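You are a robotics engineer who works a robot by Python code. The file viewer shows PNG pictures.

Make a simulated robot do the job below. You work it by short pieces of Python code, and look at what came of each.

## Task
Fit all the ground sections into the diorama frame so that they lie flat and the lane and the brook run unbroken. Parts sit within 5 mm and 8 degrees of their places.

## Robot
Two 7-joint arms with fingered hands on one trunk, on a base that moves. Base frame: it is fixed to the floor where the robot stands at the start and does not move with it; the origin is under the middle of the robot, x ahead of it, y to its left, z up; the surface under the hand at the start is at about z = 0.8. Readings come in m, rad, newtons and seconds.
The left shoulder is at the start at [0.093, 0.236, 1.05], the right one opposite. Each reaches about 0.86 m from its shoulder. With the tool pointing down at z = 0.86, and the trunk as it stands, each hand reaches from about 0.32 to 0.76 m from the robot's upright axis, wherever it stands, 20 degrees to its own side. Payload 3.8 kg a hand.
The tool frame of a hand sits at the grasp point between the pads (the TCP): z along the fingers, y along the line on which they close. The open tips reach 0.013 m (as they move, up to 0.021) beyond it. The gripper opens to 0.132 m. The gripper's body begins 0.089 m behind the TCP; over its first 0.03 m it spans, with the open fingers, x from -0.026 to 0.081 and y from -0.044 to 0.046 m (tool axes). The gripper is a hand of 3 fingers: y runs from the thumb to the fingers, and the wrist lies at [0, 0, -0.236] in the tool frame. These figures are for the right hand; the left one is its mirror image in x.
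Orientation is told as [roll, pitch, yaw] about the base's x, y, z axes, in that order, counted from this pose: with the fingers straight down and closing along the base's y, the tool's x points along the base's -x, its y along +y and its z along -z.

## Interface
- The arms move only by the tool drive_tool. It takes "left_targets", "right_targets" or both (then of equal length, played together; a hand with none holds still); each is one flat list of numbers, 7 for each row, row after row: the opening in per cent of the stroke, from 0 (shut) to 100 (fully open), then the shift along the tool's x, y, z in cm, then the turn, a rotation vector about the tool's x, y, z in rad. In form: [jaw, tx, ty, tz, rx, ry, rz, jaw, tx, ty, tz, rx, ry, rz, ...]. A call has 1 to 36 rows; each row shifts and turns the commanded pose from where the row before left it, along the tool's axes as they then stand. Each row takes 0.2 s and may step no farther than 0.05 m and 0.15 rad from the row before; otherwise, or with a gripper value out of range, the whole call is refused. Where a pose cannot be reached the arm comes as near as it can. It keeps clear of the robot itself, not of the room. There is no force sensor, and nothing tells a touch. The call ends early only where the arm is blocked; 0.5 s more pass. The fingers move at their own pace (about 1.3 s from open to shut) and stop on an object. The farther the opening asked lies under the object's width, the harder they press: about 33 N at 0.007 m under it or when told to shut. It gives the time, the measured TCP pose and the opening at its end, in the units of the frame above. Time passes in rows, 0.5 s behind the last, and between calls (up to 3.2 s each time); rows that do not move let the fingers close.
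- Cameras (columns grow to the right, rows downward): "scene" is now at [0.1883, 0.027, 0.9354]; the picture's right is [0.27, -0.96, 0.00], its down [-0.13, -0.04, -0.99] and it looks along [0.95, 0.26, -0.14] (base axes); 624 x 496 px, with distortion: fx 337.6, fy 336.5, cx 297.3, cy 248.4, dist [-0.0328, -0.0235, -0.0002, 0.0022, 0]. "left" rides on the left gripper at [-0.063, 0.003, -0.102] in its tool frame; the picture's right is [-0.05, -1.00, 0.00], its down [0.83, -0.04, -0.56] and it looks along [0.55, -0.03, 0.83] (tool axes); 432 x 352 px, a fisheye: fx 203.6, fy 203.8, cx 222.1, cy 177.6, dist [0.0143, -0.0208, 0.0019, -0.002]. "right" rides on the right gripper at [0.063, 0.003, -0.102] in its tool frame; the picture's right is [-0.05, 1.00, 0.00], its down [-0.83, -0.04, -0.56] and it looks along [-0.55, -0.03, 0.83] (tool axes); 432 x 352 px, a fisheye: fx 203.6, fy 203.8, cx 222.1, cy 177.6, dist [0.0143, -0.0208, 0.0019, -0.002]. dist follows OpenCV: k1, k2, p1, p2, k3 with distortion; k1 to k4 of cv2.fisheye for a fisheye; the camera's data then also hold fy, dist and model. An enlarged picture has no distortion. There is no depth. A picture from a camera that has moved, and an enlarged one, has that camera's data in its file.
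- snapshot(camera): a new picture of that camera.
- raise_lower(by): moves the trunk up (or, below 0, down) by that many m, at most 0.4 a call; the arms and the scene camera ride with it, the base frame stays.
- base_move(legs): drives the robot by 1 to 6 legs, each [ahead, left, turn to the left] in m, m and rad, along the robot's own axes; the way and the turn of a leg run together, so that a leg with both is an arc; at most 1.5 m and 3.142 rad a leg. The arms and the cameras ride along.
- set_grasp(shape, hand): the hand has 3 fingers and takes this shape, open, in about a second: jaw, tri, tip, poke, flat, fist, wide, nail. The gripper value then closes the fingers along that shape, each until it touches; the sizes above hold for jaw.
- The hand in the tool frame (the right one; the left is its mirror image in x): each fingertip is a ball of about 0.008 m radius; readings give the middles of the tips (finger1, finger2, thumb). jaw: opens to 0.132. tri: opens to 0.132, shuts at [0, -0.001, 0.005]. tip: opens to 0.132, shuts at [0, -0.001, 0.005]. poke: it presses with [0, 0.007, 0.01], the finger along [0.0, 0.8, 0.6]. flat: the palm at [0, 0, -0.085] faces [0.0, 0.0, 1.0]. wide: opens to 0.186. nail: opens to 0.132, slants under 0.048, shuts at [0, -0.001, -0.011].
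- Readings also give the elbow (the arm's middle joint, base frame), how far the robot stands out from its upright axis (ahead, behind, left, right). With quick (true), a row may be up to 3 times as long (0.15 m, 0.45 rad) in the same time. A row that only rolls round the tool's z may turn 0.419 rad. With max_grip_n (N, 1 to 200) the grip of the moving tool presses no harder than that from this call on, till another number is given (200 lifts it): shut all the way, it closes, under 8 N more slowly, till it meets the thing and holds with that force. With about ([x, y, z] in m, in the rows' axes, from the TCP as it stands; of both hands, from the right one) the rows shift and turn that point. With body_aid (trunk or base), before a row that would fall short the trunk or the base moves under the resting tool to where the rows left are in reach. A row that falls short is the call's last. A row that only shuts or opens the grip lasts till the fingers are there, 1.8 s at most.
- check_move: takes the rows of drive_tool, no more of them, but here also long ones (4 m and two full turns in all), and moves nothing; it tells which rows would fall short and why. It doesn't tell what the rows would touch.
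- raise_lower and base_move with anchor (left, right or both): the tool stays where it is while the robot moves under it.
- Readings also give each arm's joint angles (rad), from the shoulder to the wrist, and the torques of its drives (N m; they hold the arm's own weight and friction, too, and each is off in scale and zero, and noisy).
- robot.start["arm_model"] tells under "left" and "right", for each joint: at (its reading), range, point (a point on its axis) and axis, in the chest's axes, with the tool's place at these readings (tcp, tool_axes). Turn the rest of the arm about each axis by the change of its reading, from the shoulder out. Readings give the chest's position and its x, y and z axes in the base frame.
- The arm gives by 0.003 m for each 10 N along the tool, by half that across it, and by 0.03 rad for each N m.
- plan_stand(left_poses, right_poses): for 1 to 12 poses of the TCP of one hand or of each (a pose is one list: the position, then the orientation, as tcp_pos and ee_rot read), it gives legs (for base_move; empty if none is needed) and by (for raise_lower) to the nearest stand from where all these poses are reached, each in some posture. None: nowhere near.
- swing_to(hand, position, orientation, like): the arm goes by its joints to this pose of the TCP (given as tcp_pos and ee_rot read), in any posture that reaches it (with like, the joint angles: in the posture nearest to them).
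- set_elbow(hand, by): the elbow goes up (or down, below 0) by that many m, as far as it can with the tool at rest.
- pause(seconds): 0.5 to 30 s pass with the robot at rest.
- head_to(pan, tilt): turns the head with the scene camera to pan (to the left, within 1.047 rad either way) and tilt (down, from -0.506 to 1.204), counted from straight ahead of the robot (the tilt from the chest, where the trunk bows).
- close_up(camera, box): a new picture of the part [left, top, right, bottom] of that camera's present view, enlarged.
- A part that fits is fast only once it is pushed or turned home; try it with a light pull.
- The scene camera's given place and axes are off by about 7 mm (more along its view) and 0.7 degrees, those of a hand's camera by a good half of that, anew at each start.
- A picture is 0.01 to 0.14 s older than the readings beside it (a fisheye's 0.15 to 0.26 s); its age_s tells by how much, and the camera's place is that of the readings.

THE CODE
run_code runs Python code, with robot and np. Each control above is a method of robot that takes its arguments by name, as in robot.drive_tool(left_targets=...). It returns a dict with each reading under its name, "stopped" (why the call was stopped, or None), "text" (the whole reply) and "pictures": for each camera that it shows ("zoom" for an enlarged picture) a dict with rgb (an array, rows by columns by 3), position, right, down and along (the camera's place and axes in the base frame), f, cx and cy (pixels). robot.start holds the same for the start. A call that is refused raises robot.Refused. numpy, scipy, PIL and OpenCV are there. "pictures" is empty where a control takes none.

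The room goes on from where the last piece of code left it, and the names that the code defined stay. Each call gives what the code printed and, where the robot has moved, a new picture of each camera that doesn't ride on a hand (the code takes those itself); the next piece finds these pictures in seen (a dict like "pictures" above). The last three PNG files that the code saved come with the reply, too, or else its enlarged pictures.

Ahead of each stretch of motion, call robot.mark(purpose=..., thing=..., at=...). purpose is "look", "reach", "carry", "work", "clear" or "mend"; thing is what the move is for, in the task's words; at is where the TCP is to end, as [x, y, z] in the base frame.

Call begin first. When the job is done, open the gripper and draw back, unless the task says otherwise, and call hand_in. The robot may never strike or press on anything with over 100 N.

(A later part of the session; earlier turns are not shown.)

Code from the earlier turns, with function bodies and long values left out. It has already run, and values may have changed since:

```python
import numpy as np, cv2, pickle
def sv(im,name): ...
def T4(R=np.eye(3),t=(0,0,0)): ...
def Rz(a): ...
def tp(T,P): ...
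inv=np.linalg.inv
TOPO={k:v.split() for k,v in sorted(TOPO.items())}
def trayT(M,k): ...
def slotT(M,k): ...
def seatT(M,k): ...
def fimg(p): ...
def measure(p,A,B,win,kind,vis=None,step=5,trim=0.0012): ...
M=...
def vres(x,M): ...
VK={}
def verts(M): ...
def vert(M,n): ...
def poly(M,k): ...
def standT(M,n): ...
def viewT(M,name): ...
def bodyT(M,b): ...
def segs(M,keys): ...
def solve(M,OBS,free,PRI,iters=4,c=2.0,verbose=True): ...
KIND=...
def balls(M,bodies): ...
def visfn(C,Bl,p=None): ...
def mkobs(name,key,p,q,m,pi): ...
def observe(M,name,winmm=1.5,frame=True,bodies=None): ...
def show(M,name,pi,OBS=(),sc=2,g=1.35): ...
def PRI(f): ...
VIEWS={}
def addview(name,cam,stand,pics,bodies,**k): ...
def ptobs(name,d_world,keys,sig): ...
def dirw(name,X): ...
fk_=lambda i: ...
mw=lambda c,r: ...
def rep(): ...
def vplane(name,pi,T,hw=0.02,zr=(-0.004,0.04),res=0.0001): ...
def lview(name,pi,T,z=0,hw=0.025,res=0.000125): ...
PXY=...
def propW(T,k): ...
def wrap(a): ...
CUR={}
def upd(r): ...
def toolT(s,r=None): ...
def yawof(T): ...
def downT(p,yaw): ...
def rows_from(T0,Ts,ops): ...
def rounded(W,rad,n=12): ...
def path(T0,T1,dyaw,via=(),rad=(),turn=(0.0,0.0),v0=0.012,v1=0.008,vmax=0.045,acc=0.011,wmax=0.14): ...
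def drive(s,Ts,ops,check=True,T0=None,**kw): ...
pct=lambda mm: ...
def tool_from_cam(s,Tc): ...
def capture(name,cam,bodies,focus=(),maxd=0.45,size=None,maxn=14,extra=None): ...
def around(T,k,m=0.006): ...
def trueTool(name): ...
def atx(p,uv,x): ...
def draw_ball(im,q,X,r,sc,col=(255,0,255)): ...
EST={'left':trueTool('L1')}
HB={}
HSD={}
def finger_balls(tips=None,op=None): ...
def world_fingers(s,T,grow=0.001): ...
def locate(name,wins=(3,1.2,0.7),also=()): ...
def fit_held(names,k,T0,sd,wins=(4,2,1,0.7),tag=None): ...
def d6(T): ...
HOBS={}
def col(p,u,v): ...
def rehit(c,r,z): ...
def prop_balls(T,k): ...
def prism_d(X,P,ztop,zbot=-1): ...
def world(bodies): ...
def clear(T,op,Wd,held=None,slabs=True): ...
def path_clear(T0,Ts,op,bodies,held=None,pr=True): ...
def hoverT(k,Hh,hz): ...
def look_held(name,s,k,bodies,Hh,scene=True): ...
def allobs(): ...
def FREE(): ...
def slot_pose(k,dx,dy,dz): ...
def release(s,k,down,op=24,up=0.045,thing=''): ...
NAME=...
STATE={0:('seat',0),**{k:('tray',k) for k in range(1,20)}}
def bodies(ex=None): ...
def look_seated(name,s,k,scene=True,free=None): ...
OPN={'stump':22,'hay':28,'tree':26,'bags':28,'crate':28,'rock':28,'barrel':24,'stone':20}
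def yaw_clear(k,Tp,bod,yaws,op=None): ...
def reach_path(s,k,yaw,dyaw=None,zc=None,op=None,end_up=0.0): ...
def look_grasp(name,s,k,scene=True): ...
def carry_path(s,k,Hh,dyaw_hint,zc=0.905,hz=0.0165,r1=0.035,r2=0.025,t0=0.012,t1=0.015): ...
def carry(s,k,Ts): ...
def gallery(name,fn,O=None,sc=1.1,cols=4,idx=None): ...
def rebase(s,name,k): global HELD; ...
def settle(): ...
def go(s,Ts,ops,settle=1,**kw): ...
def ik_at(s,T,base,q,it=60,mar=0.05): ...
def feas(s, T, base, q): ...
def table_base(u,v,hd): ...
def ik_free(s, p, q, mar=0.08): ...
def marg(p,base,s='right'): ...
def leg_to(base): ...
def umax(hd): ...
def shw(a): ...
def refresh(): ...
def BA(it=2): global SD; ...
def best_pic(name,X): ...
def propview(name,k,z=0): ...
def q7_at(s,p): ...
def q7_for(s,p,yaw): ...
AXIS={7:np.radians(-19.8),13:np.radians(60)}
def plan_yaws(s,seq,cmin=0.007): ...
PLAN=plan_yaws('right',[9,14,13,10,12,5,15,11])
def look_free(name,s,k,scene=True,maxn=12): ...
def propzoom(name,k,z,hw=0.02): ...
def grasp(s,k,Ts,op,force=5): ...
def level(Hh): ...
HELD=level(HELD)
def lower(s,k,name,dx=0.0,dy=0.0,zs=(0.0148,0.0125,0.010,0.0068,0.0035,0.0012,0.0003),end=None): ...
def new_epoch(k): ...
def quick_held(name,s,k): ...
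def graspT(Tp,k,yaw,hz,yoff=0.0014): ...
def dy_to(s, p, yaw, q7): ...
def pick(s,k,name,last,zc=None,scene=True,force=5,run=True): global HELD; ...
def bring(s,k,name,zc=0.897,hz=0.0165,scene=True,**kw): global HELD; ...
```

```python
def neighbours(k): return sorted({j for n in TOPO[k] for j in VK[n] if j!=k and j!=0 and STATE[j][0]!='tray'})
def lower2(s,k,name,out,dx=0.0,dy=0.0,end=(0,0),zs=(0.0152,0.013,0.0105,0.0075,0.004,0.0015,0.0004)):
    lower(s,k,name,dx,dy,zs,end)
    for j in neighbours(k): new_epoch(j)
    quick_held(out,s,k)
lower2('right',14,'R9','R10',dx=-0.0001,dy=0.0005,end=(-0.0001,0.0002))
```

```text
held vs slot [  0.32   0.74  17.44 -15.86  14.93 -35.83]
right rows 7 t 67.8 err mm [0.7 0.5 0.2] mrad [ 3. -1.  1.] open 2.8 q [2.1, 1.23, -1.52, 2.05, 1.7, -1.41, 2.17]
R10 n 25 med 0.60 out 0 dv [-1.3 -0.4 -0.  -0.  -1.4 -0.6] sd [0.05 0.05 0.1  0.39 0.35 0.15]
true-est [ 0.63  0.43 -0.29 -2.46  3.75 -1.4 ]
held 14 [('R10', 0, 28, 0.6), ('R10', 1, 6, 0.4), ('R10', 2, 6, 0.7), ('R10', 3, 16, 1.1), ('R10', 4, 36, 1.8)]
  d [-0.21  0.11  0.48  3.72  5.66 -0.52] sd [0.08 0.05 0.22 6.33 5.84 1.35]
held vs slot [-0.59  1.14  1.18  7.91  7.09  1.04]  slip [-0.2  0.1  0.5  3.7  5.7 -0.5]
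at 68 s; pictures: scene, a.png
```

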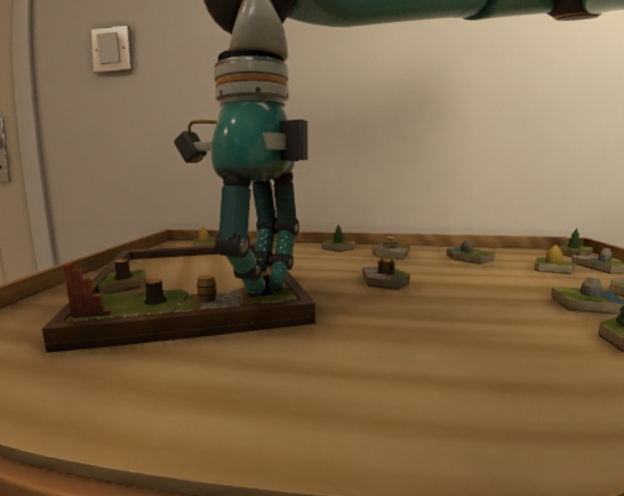

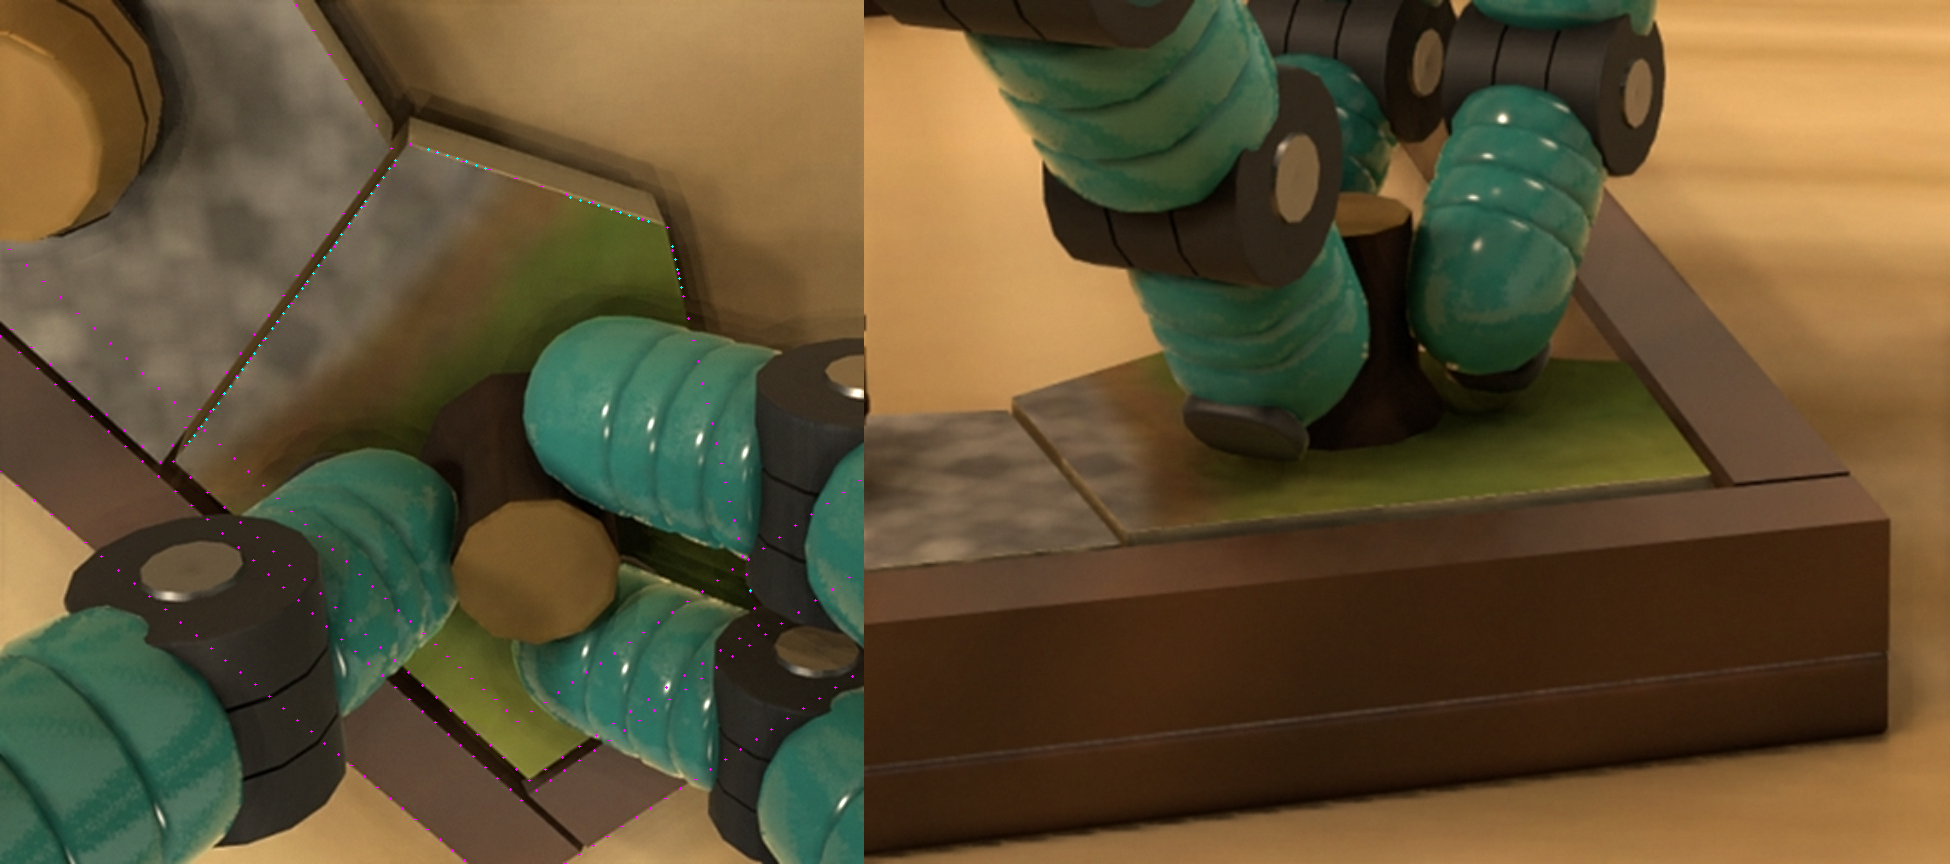

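```python
def finish(s,k,name,out,tx=0.0,ty=0.0,op=None,up=None,shift=0.0005,zend=-0.0001,free=None):
    EST[s]=trueTool(name); Th=EST[s]@HELD; Tv=bodyT(M,('held',k,name))
    # heading and place from the latest picture, height and tilt from the earlier two-camera fit
    dl=d6(inv(Th)@Tv); Hh=HELD@T4(Rz(dl[5]),(dl[0]*0.6,dl[1]*0.6,dl[2]*0.3)); cur=d6(inv(slotT(M,k))@EST[s]@Hh)
    th=-(inv(slotT(M,k))@EST[s])[:2,1]; tgt=np.array([tx,ty])-shift*th
    D=slotT(M,k)@T4(t=(tgt[0],tgt[1],zend))@T4(Rz(-cur[5]))@T4(t=-cur[:3])@inv(slotT(M,k)); Td=D@EST[s]; print('now',(cur*1000).round(2),'move',((Td[:3,3]-EST[s][:3,3])*1000).round(2))
    op=op or OPN[KIND[k]]; up=up or (0.048 if KIND[k]!='tree' else 0.052)
    Tu=T4(t=(0,0,up))@Td; Ts=path(Td,Tu,0,v0=0.005,v1=0.012,acc=0.009); Td2=T4(t=(0,0,-0.00005))@Td
    robot.mark(purpose='clear',thing=NAME[k],at=[float(x) for x in Tu[:3,3]])
    go(s,[Td,Td2,Td2]+Ts,[0,0]+[pct(op)]*(len(Ts)+1))
    look_seated(out,s,k,free=[k]+(neighbours(k) if free is None else free)); BA(1); report()
def spose(k): b=STATE[k]; return M['s_%d'%k] if b[0]=='seat' else M['s2_%d_%d'%b[1:]]
def report(): print('seated',{k:(spose(k)*1000).round(1).tolist() for k in STATE if k and STATE[k][0]!='tray'})
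finish('right',14,'R10','R11')
```

```text
now [-0.51  1.1   0.84  4.2   1.43  1.03] move [-0.   -1.07 -0.94]
right rows 7 t 70.9 err mm [ 0.8  0.5 -0.7] mrad [1. 1. 0.] open 19.6 q [2.17, 1.25, -1.46, 2.03, 1.79, -1.5, 2.14]
R11 50 dv [-0.4  0.9 -0.4 -0.3  1.  -0.4] true-cmd [ 2.82 -0.37  0.76] true-est [ 0.68  0.71 -0.25 -0.26  0.14 -1.16]
s_14 [0.39 0.54 3.02] sd [0.03 0.04 1.93]
s2_9_1 [-0.09 -0.53  1.19] sd [0.03 0.03 1.58]
out []
obs 2654 med 0.39 out 13
seated {1: [-0.8, -0.0, 2.2], 2: [0.2, 1.3, 17.6], 9: [-0.1, -0.5, 0.9], 14: [0.4, 0.4, 2.3]}
at 71 s; pictures: scene, a.png
```

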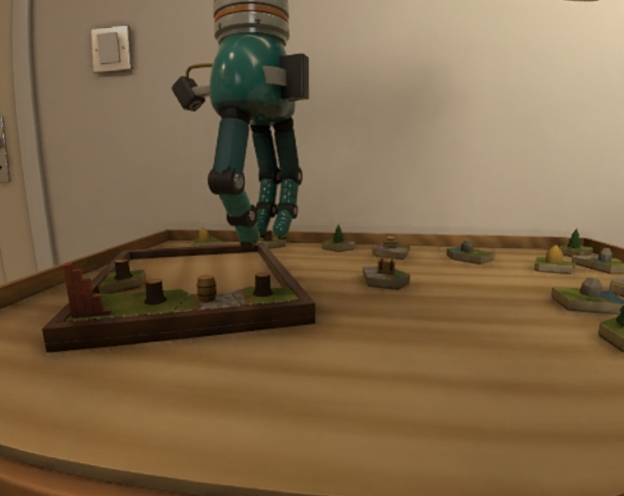

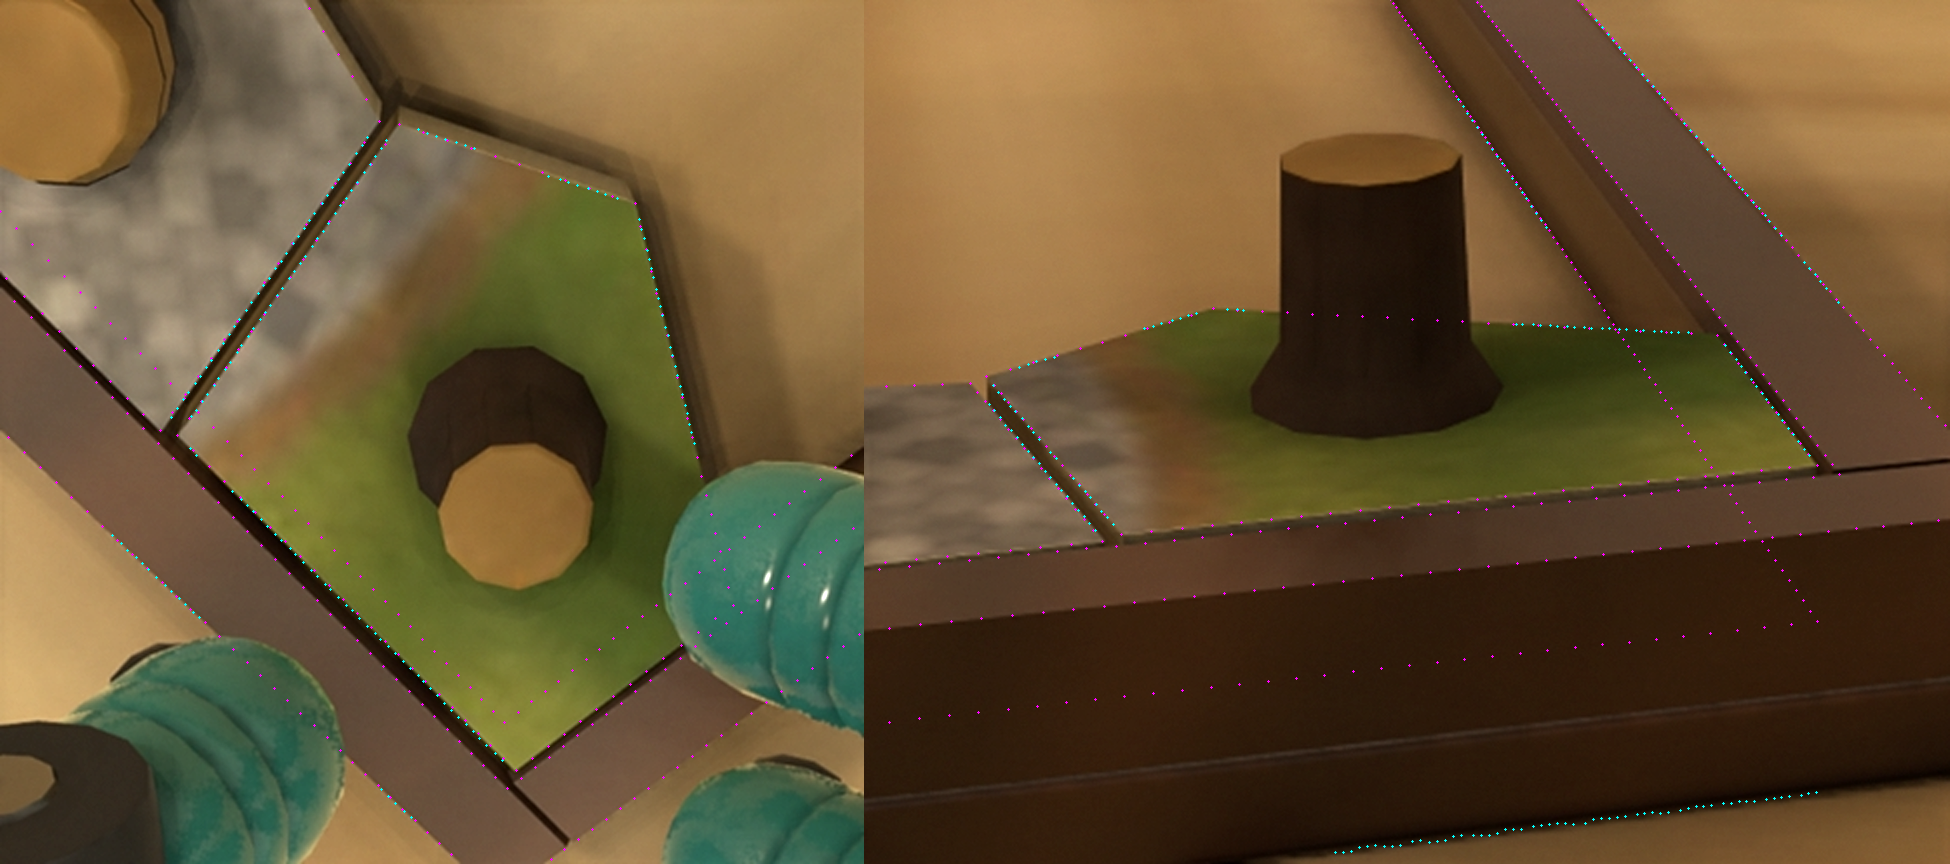

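```python
def delta(k): return wrap(M['frame'][2]-M['p_%d'%k][2])
PLAN[13]['place']=M['frame'][2]+AXIS[13]; PLAN[13]['pick']=wrap(PLAN[13]['place']-delta(13)); print(np.degrees(PLAN[13]['pick']))
pick('right',13,'R12','R11',scene=False)
```

```text
-170.87019470323804
 clr f 33 35 49 60 66 67 77 74 57 44 42 45 53 45 32 28
turn -84 rows 16
right rows 18 t 76.2 err mm [-1.9 -1.6 -1. ] mrad [-2. -0.  2.] open 2.5 q [2.0, 2.4, -1.75, 2.02, 1.77, -1.33, 2.37]
R12 n 21 med 0.84 out 0 dv [ 0.4 -1.5 -0.5 -0.5 -1.  -0.5] sd [0.06 0.08 0.04 0.31 0.31 0.23]
true-cmd [ 2.11 -1.25  0.29] true-est [-1.43  0.84 -0.17 -0.85  0.97 -1.06]
Traceback (most recent call last):
  File "code69", line 4, in <module>
    pick('right',13,'R12','R11',scene=False)
    ~~~~^^^^^^^^^^^^^^^^^^^^^^^^^^^^^^^^^^^^
  File "code65", line 14, in pick
    grasp(s,k,Ts,op,force); HELD=look_grasp(name,s,k,scene=scene)
                                 ~~~~~~~~~~^^^^^^^^^^^^^^^^^^^^^^
  File "code38", line 18, in look_grasp
    Th=fit_held(names,k,Tp,[.004,.004,.0008,.025,.025,.1])
ValueError: need at least one array to concatenate
at 76 s; pictures: scene, 634_zoom.png, 635_zoom.png, 636_zoom.png
```

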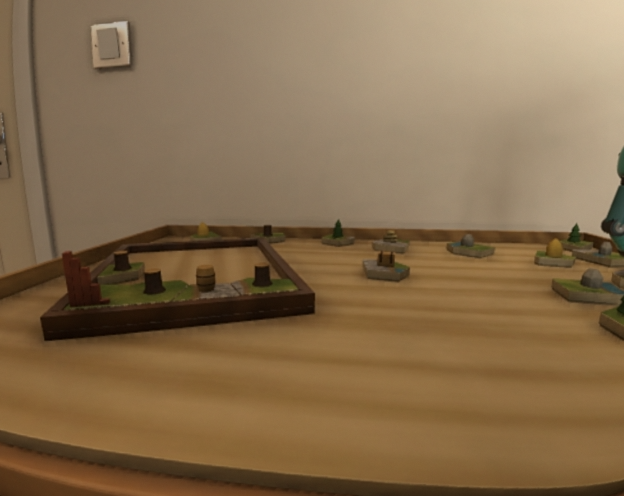

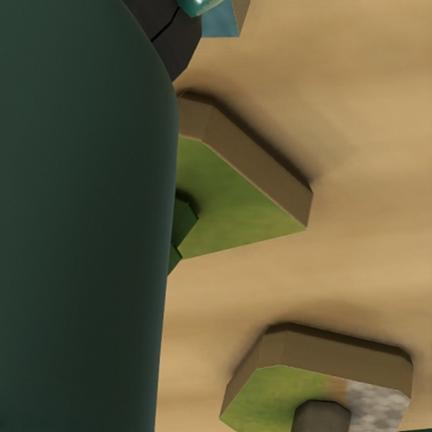

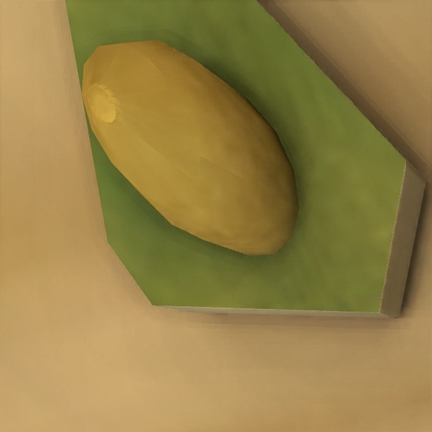

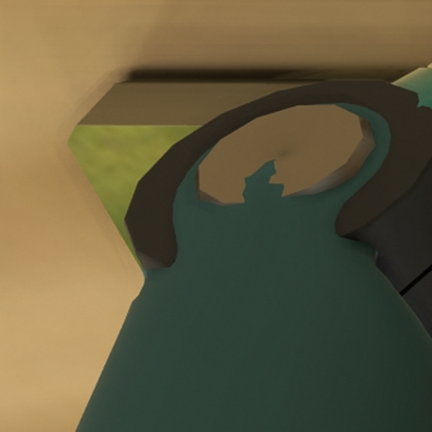

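```python
print(CUR['right_fingertips']); M['h_R12']*=0
sv(np.hstack([show(M,'R12',0,[],2),cv2.resize(VIEWS['R12']['base']['rgb'],(1060,864))]),'a.png')
```

```text
[[0.0115, 0.011, 0.0051], [-0.0115, 0.0059, 0.0041], [0.0005, -0.0091, 0.0032]]
at 76 s; pictures: a.png
```

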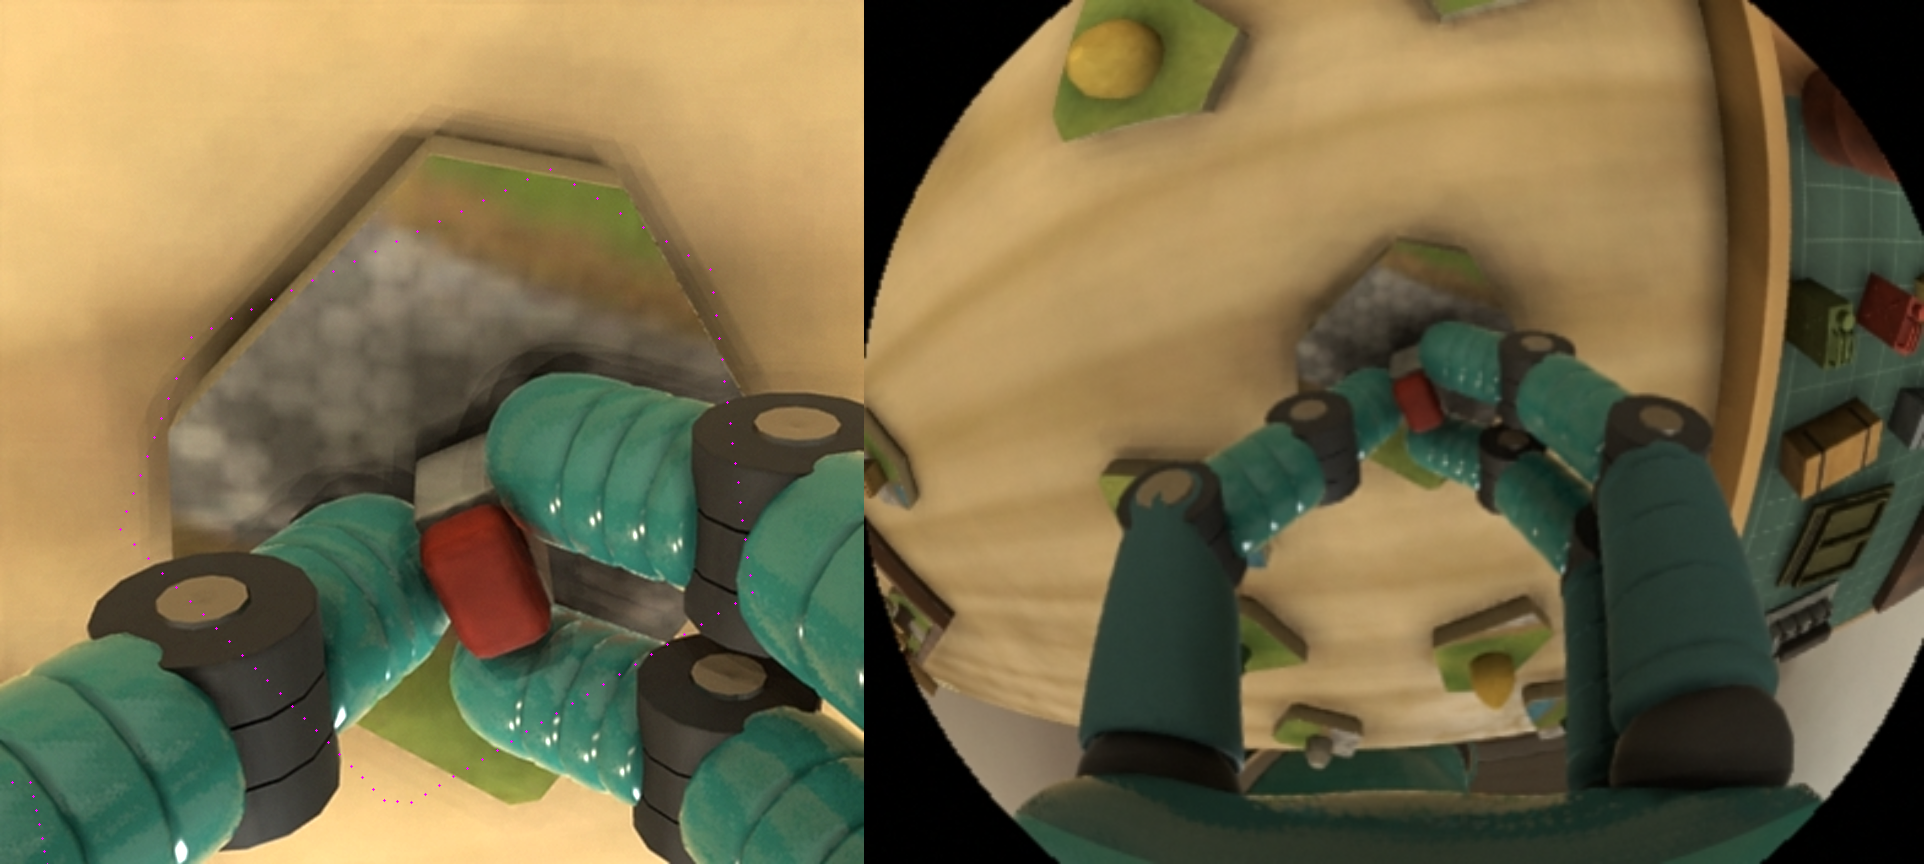

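```python
def search_held(name,k,Tp,angs=np.arange(-40,41,8)):
    best=None; c=T4(t=(*PXY[k],0)); b=('held',k,name); VIEWS[name]['bodies']=[x for x in VIEWS[name]['bodies'] if x[1]!=k]+[b]; HSD[name]=np.array([.004,.004,.0008,.025,.025,.15])
    for a in angs:
        HB[name]=Tp@c@T4(Rz(np.radians(a)))@inv(c); M['h_'+name]=np.zeros(6); O=[]
        for w in (4,2,0.8):
            O=observe(M,name,w,frame=False,bodies=[b])
            if not O: break
            solve(M,O,['h_'+name],PRI,iters=2,verbose=False)
        sc=sum(len(o['pts']) for o in O if abs(o['r']).max()<3)
        if best is None or sc>best[0]: best=(sc,a,bodyT(M,b))
    print('search',best[:2]); return best[2]
Tp=trayT(M,13); Th=search_held('R12',13,Tp); Th=fit_held(['R12'],13,Th,[.002,.002,.0008,.025,.025,.05],wins=(1.5,1,0.7))
HELD=inv(EST['right'])@Th; print((d6(inv(Tp)@Th)*1000).round(1),tp(HELD,[*PXY[13],0])*1000)
sv(show(M,'R12',0,HOBS['R12'],2),'a.png')
Ts=carry_path('right',13,HELD,PLAN[13]['dy']-np.radians(22),zc=0.897); print(np.degrees(yawof(Ts[-1])),clear(hoverT(13,HELD,0),0.020,world(bodies(13)),slabs=False))
print(robot.check_move(right_targets=rows_from(EST['right'],Ts,[0]*len(Ts)))['text'])
```

```text
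search (79, np.int64(8))
held 13 [('R12', 0, 29, 0.4), ('R12', 1, 7, 0.1), ('R12', 2, 14, 0.1), ('R12', 5, 13, 0.4), ('R12', 6, 17, 0.2)]
  d [-0.04 -0.01  0.17  2.73  4.26  1.71] sd [0.08 0.05 0.29 7.02 8.38 3.71]
[ -2.2   1.3   1.4   5.9   4.9 358.7] [ 2.54257695  2.1229881  21.67260547]
turn 161 rows 25
 clr f 35 44 55 55 49 47 46 49 57 68 79 76 65 59 58 58 59 65 57 49 42 39 38 31 26
 clr h 22 24 37 33 30 30 30 30 37 48 57 54 41 39 34 33 42 42 35 23 19 19 16 11 5(slab14)
-10.052931479306444 {'f': (np.float64(0.016251851009097443), 'prop14')}
every row is in reach
right fingertips at the last pose, as now bent (base frame): [[0.542, 0.315, 0.855], [0.564, 0.306, 0.856], [0.55, 0.294, 0.856]]
at 76 s; pictures: scene, a.png
```

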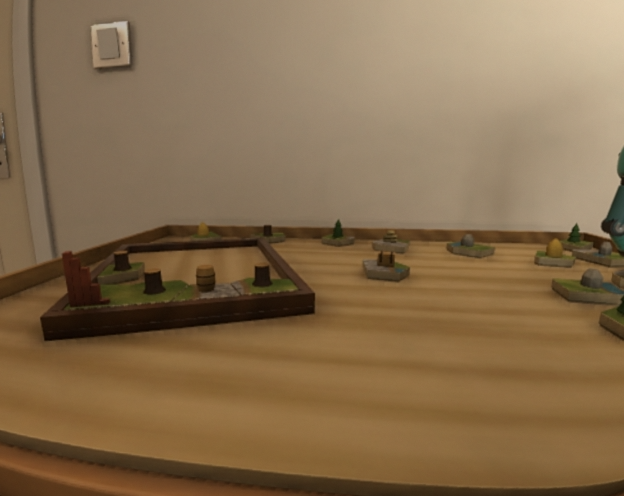

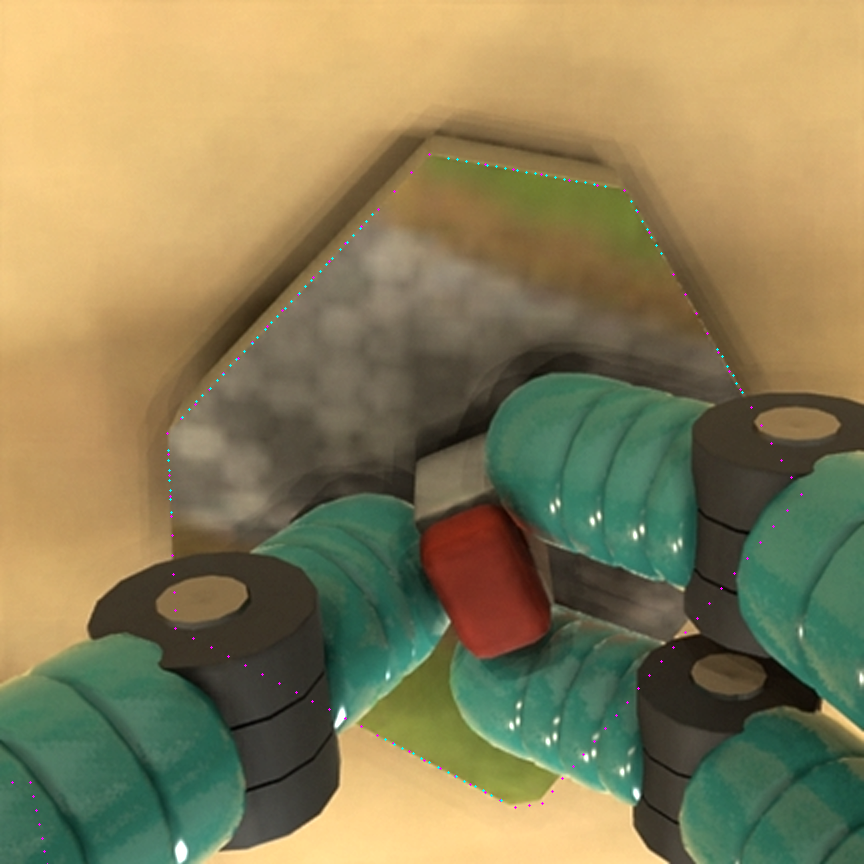

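```python
T0=EST['right']; Ts=[T4(t=(0,0,z_))@T0 for z_ in (0.005,0.013,0.02)]
robot.mark(purpose='carry',thing=NAME[13],at=[float(x) for x in hoverT(13,HELD,0.0165)[:3,3]])
r=go('right',Ts,0); print(CUR['right_fingertips'])
Tt=EST['right']; capture('R13','right',bodies(13),focus=[around(Tt@HELD,13,0.008)],extra=world_fingers('right',Tt),maxn=6); locate('R13',wins=(2,1,0.7)); Tt=trueTool('R13'); EST['right']=Tt
Th=fit_held(['R13'],13,Tt@HELD,[.003,.003,.002,.05,.05,.1]); print('slip',(d6(inv(HELD)@inv(Tt)@Th)*1000).round(1)); sv(show(M,'R13',0,HOBS['R13'],2),'a.png')
```

```text
right rows 3 t 77.2 err mm [ 0.5 -0.1 -0.7] mrad [-1.  1.  1.] open 1.8 q [1.99, 2.41, -1.69, 2.01, 1.79, -1.39, 2.36]
[[0.0115, 0.011, 0.0051], [-0.0115, 0.0059, 0.0041], [0.0005, -0.0091, 0.0032]]
R13 n 31 med 1.45 out 1 dv [-0.1 -0.3 -0.4  0.3 -0.4  1.7] sd [0.03 0.05 0.03 0.2  0.15 0.12]
held 13 [('R13', 0, 29, 0.1), ('R13', 1, 7, 0.5), ('R13', 2, 9, 0.1), ('R13', 5, 14, 0.4), ('R13', 6, 17, 0.4)]
  d [  0.43  -0.28  -0.77 -34.6  -34.25  14.52] sd [0.07 0.04 0.26 7.87 8.49 3.66]
slip [  0.4  -0.3  -0.8 -34.6 -34.3  14.5]
at 78 s; pictures: scene, a.png
```

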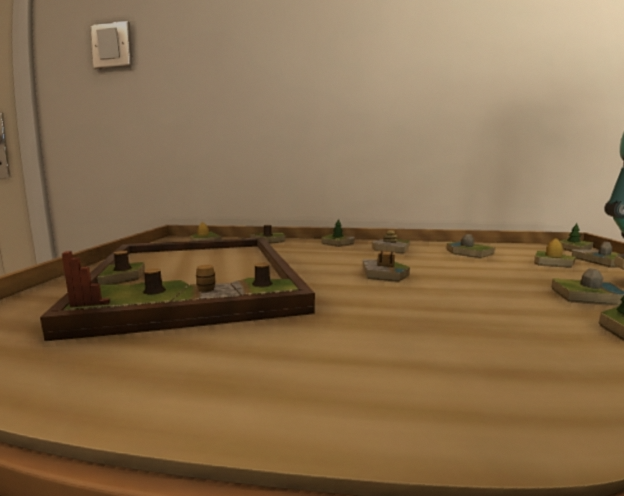

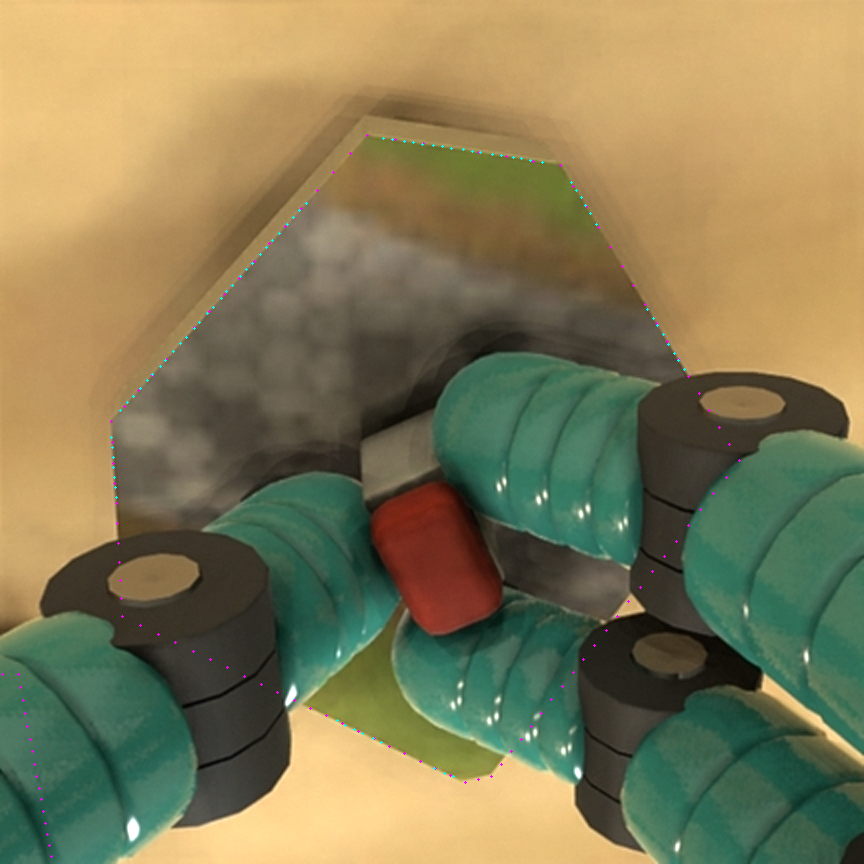

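```python
HELD=inv(Tt)@Th; PLAN[13]['dy']=np.radians(160)
bring('right',13,'R14',zc=0.897,t0=0.002)
```

```text
turn 160 rows 25
 clr f 47 54 61 51 48 46 47 52 62 73 84 72 63 59 58 59 61 63 57 48 42 38 37 31 26
 clr h 27 35 37 30 29 29 29 32 41 51 60 49 40 38 32 34 43 41 32 21 19 18 16 11 5(slab14)
right rows 25 t 83.3 err mm [ 0.4  0.1 -0.1] mrad [ 5.  2. -5.] open 1.3 q [2.15, 1.15, -1.48, 1.84, 1.75, -1.43, 0.73]
R14 n 56 med 0.66 out 0 dv [ 0.9 -0.9 -0.1 -0.1 -0.7  2.1] sd [0.02 0.04 0.02 0.18 0.11 0.11]
true-cmd [ 2.29 -1.7   1.14] true-est [ 0.32  0.7  -1.04 -4.24  4.71  7.45]
held 13 [('R14', 0, 27, 0.2), ('R14', 1, 7, 0.2), ('R14', 2, 5, 0.2), ('R14', 5, 12, 0.1), ('R14', 6, 17, 0.4)]
  d [-0.13 -0.04 -0.09  3.72 -3.04 19.29] sd [0.06 0.05 0.27 8.58 8.47 3.79]
SR14 n 75 med 0.49 out 0 dv [-0.1 -0.2  0.3 -0.3  0.4 -0.1] sd [0.08 0.04 0.06 0.09 0.19 0.05]
held 13 [('R14', 0, 27, 0.4), ('R14', 1, 8, 0.6), ('R14', 2, 5, 0.2), ('R14', 4, 3, 1.4), ('R14', 5, 12, 2.0), ('R14', 6, 17, 0.7), ('SR14', 0, 15, 0.8), ('SR14', 1, 16, 0.7), ('SR14', 2, 16, 1.1), ('SR14', 4, 7, 0.1), ('SR14', 5, 12, 0.3), ('SR14', 6, 11, 1.1)]
  d [  0.02  -0.02  -0.6   -3.61 -13.33  14.39] sd [0.03 0.03 0.03 1.14 1.16 2.6 ]
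held vs slot [-0.78  0.29 16.97 -3.48 -6.78  7.12]  slip [  0.   -0.   -0.6  -3.6 -13.3  14.4]
at 84 s; pictures: scene, a.png
```

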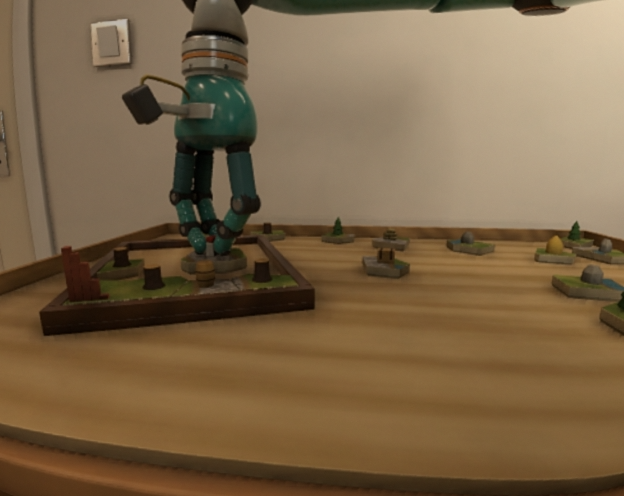

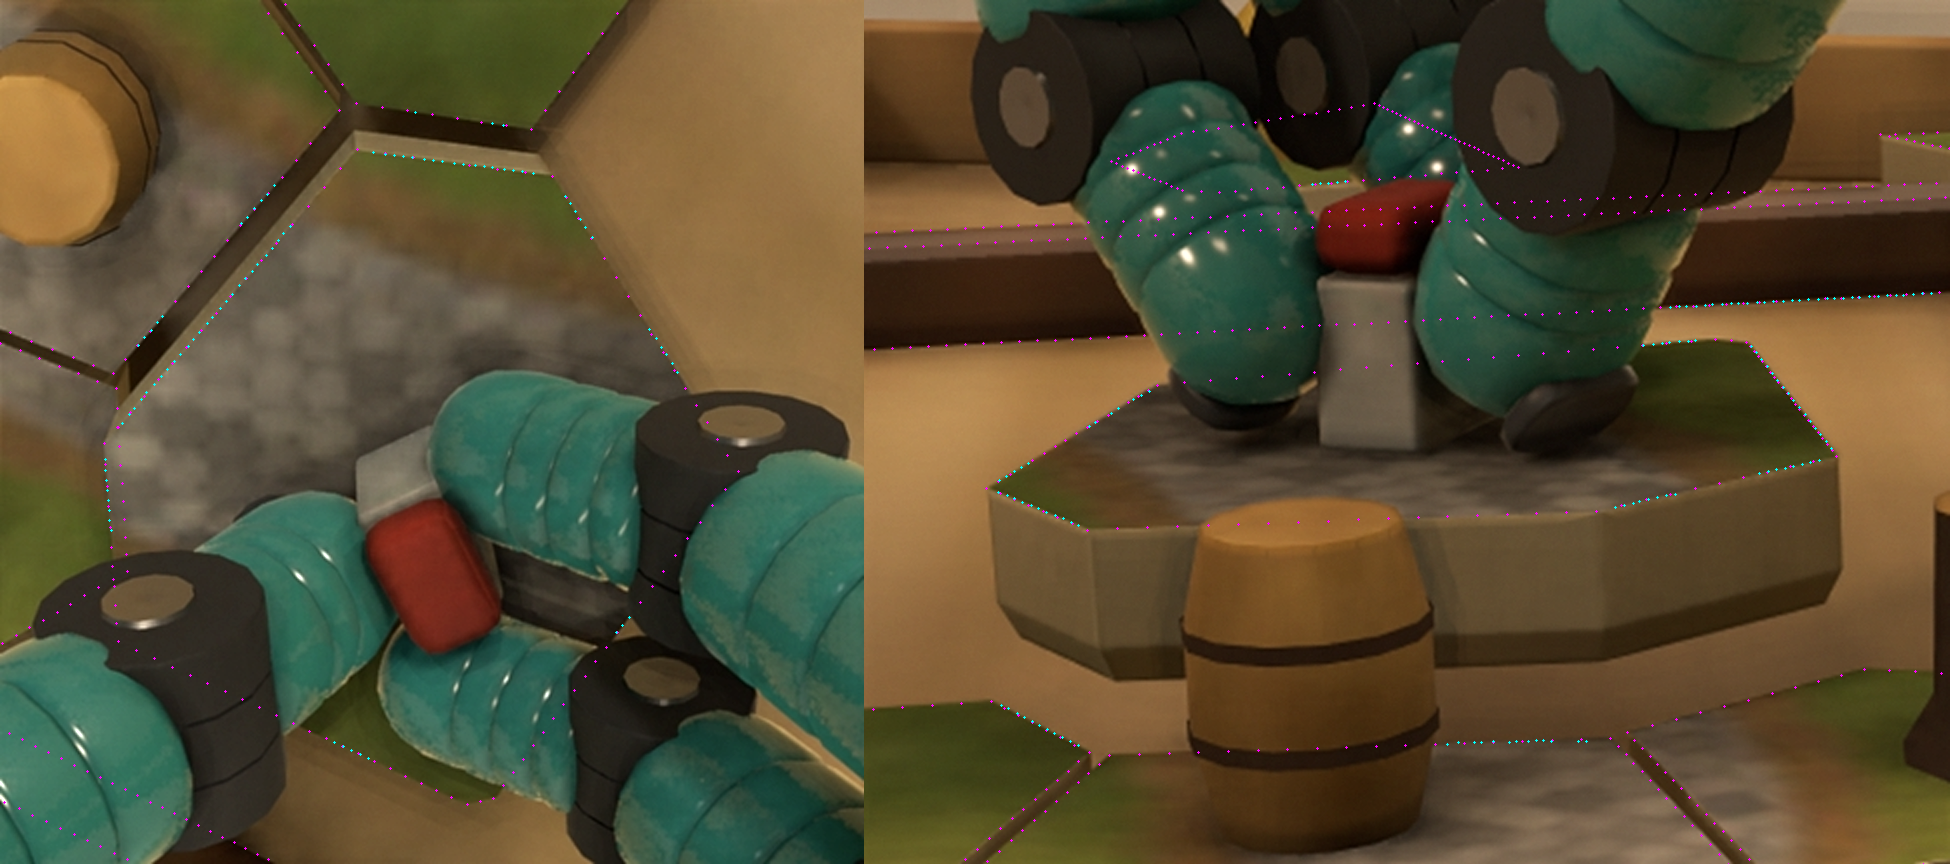

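```python
lower2('right',13,'R14','R15',dx=0.0,dy=0.0007,end=(0,0.0002))
```

```text
held vs slot [-0.78  0.29 16.97 -3.48 -6.78  7.12]
right rows 7 t 85.5 err mm [-1.1  0.4 -0.8] mrad [-8. -4.  9.] open 0.9 q [2.12, 1.14, -1.48, 1.85, 1.72, -1.4, 0.74]
R15 n 36 med 0.42 out 0 dv [ 0.7  0.1 -0.2 -0.1 -1.  -0.1] sd [0.03 0.04 0.02 0.21 0.13 0.11]
true-est [ 0.56  1.05 -0.27  7.33 -3.13 -7.19]
held 13 [('R15', 0, 28, 0.5), ('R15', 1, 7, 0.3), ('R15', 2, 5, 0.3), ('R15', 5, 12, 0.5), ('R15', 6, 17, 0.4)]
  d [-0.19 -0.06  0.34  8.01 -1.15  5.25] sd [0.05 0.04 0.2  6.78 6.35 3.53]
held vs slot [-1.1   0.54  1.07  4.44 -8.31 12.4 ]  slip [-0.2 -0.1  0.3  8.  -1.1  5.2]
at 86 s; pictures: scene, a.png
```

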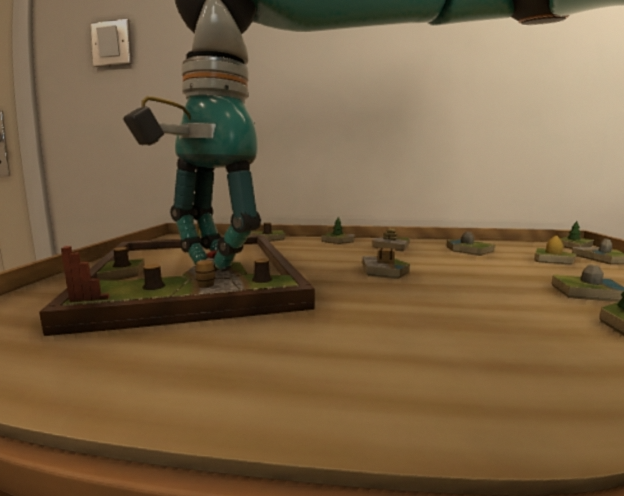

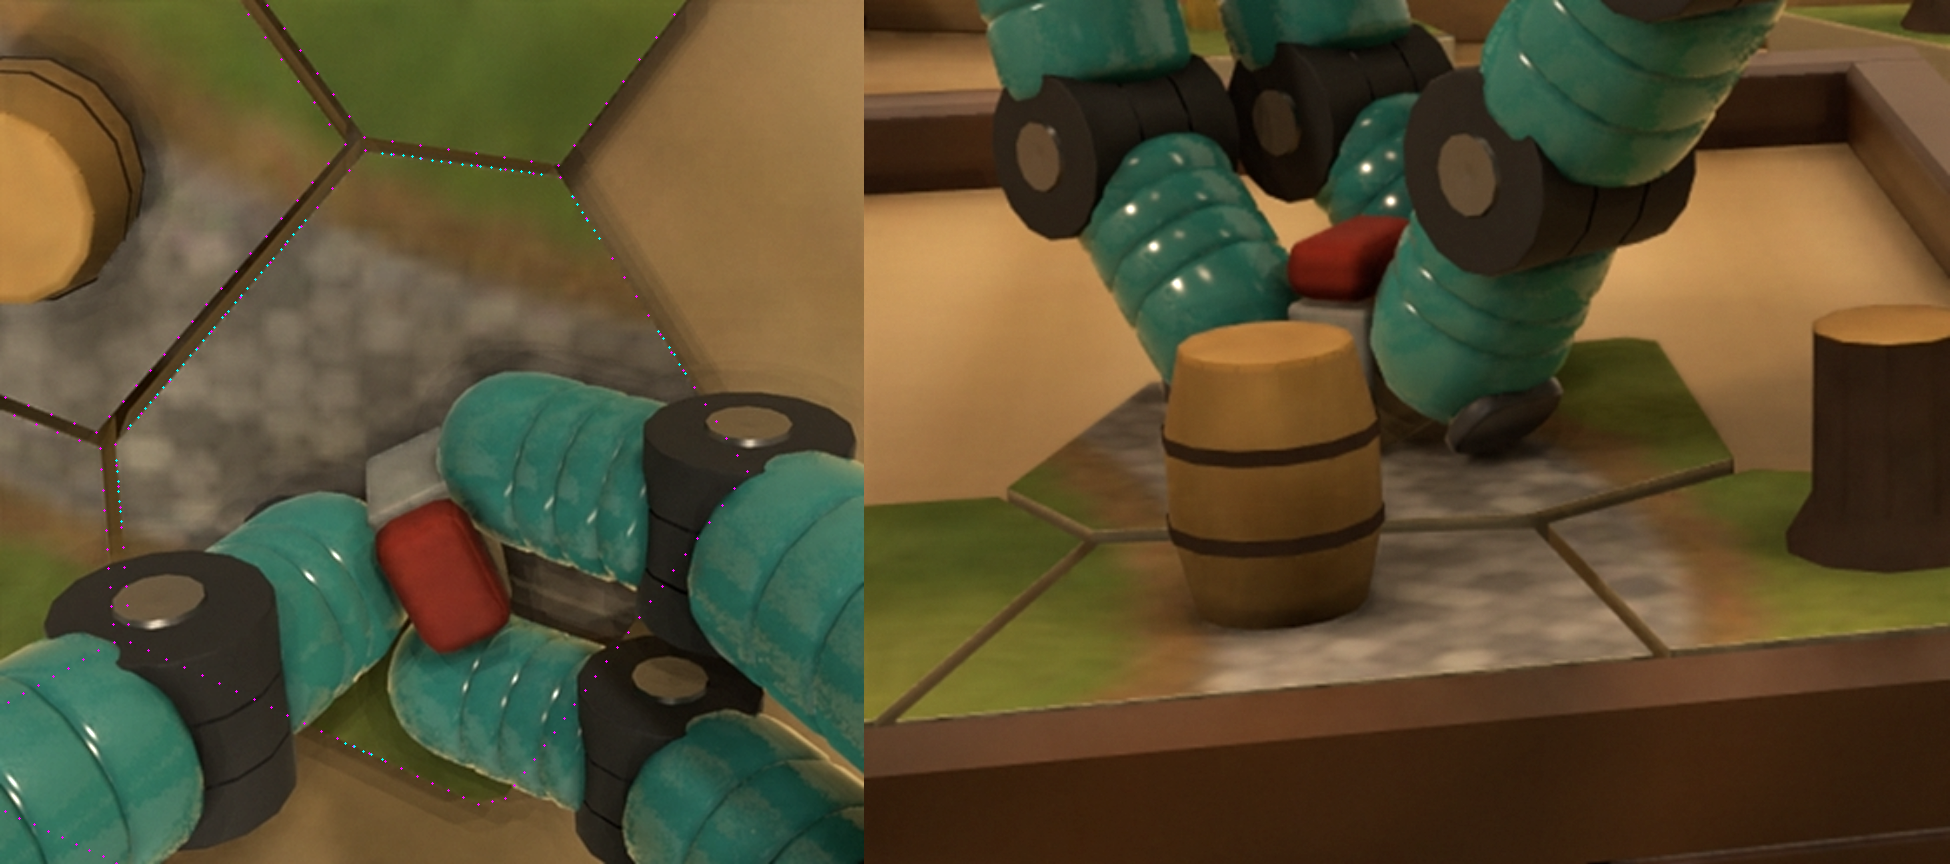

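```python
finish('right',13,'R15','R16',shift=0.0002,op=20)
```

```text
now [-1.02  0.56  0.84 -3.57 -7.19 12.37] move [ 0.28 -0.94 -0.94]
right rows 7 t 88.6 err mm [ 1.  -1.6 -1.7] mrad [-1. -1. -3.] open 21.5 q [2.18, 1.16, -1.43, 1.83, 1.79, -1.49, 0.73]
R16 76 dv [ 0.7  0.6 -0.7 -0.6 -1.1 -0. ] true-cmd [ 3.2  -0.95  0.66] true-est [-1.42 -0.28  0.78 -0.73 -0.17  2.03]
s_13 [0.11 0.25 3.33] sd [0.03 0.04 1.85]
s2_1_2 [-0.76  0.01  2.04] sd [0.04 0.04 2.49]
s2_9_2 [-0.06 -0.5   1.95] sd [0.03 0.04 1.81]
s2_14_1 [0.35 0.49 4.22] sd [0.03 0.04 1.82]
out []
obs 3057 med 0.39 out 12
seated {1: [-0.7, 0.0, 1.9], 2: [0.2, 1.2, 18.0], 9: [-0.1, -0.5, 1.8], 13: [0.1, 0.3, 4.0], 14: [0.4, 0.5, 3.7]}
at 89 s; pictures: scene, a.png
```

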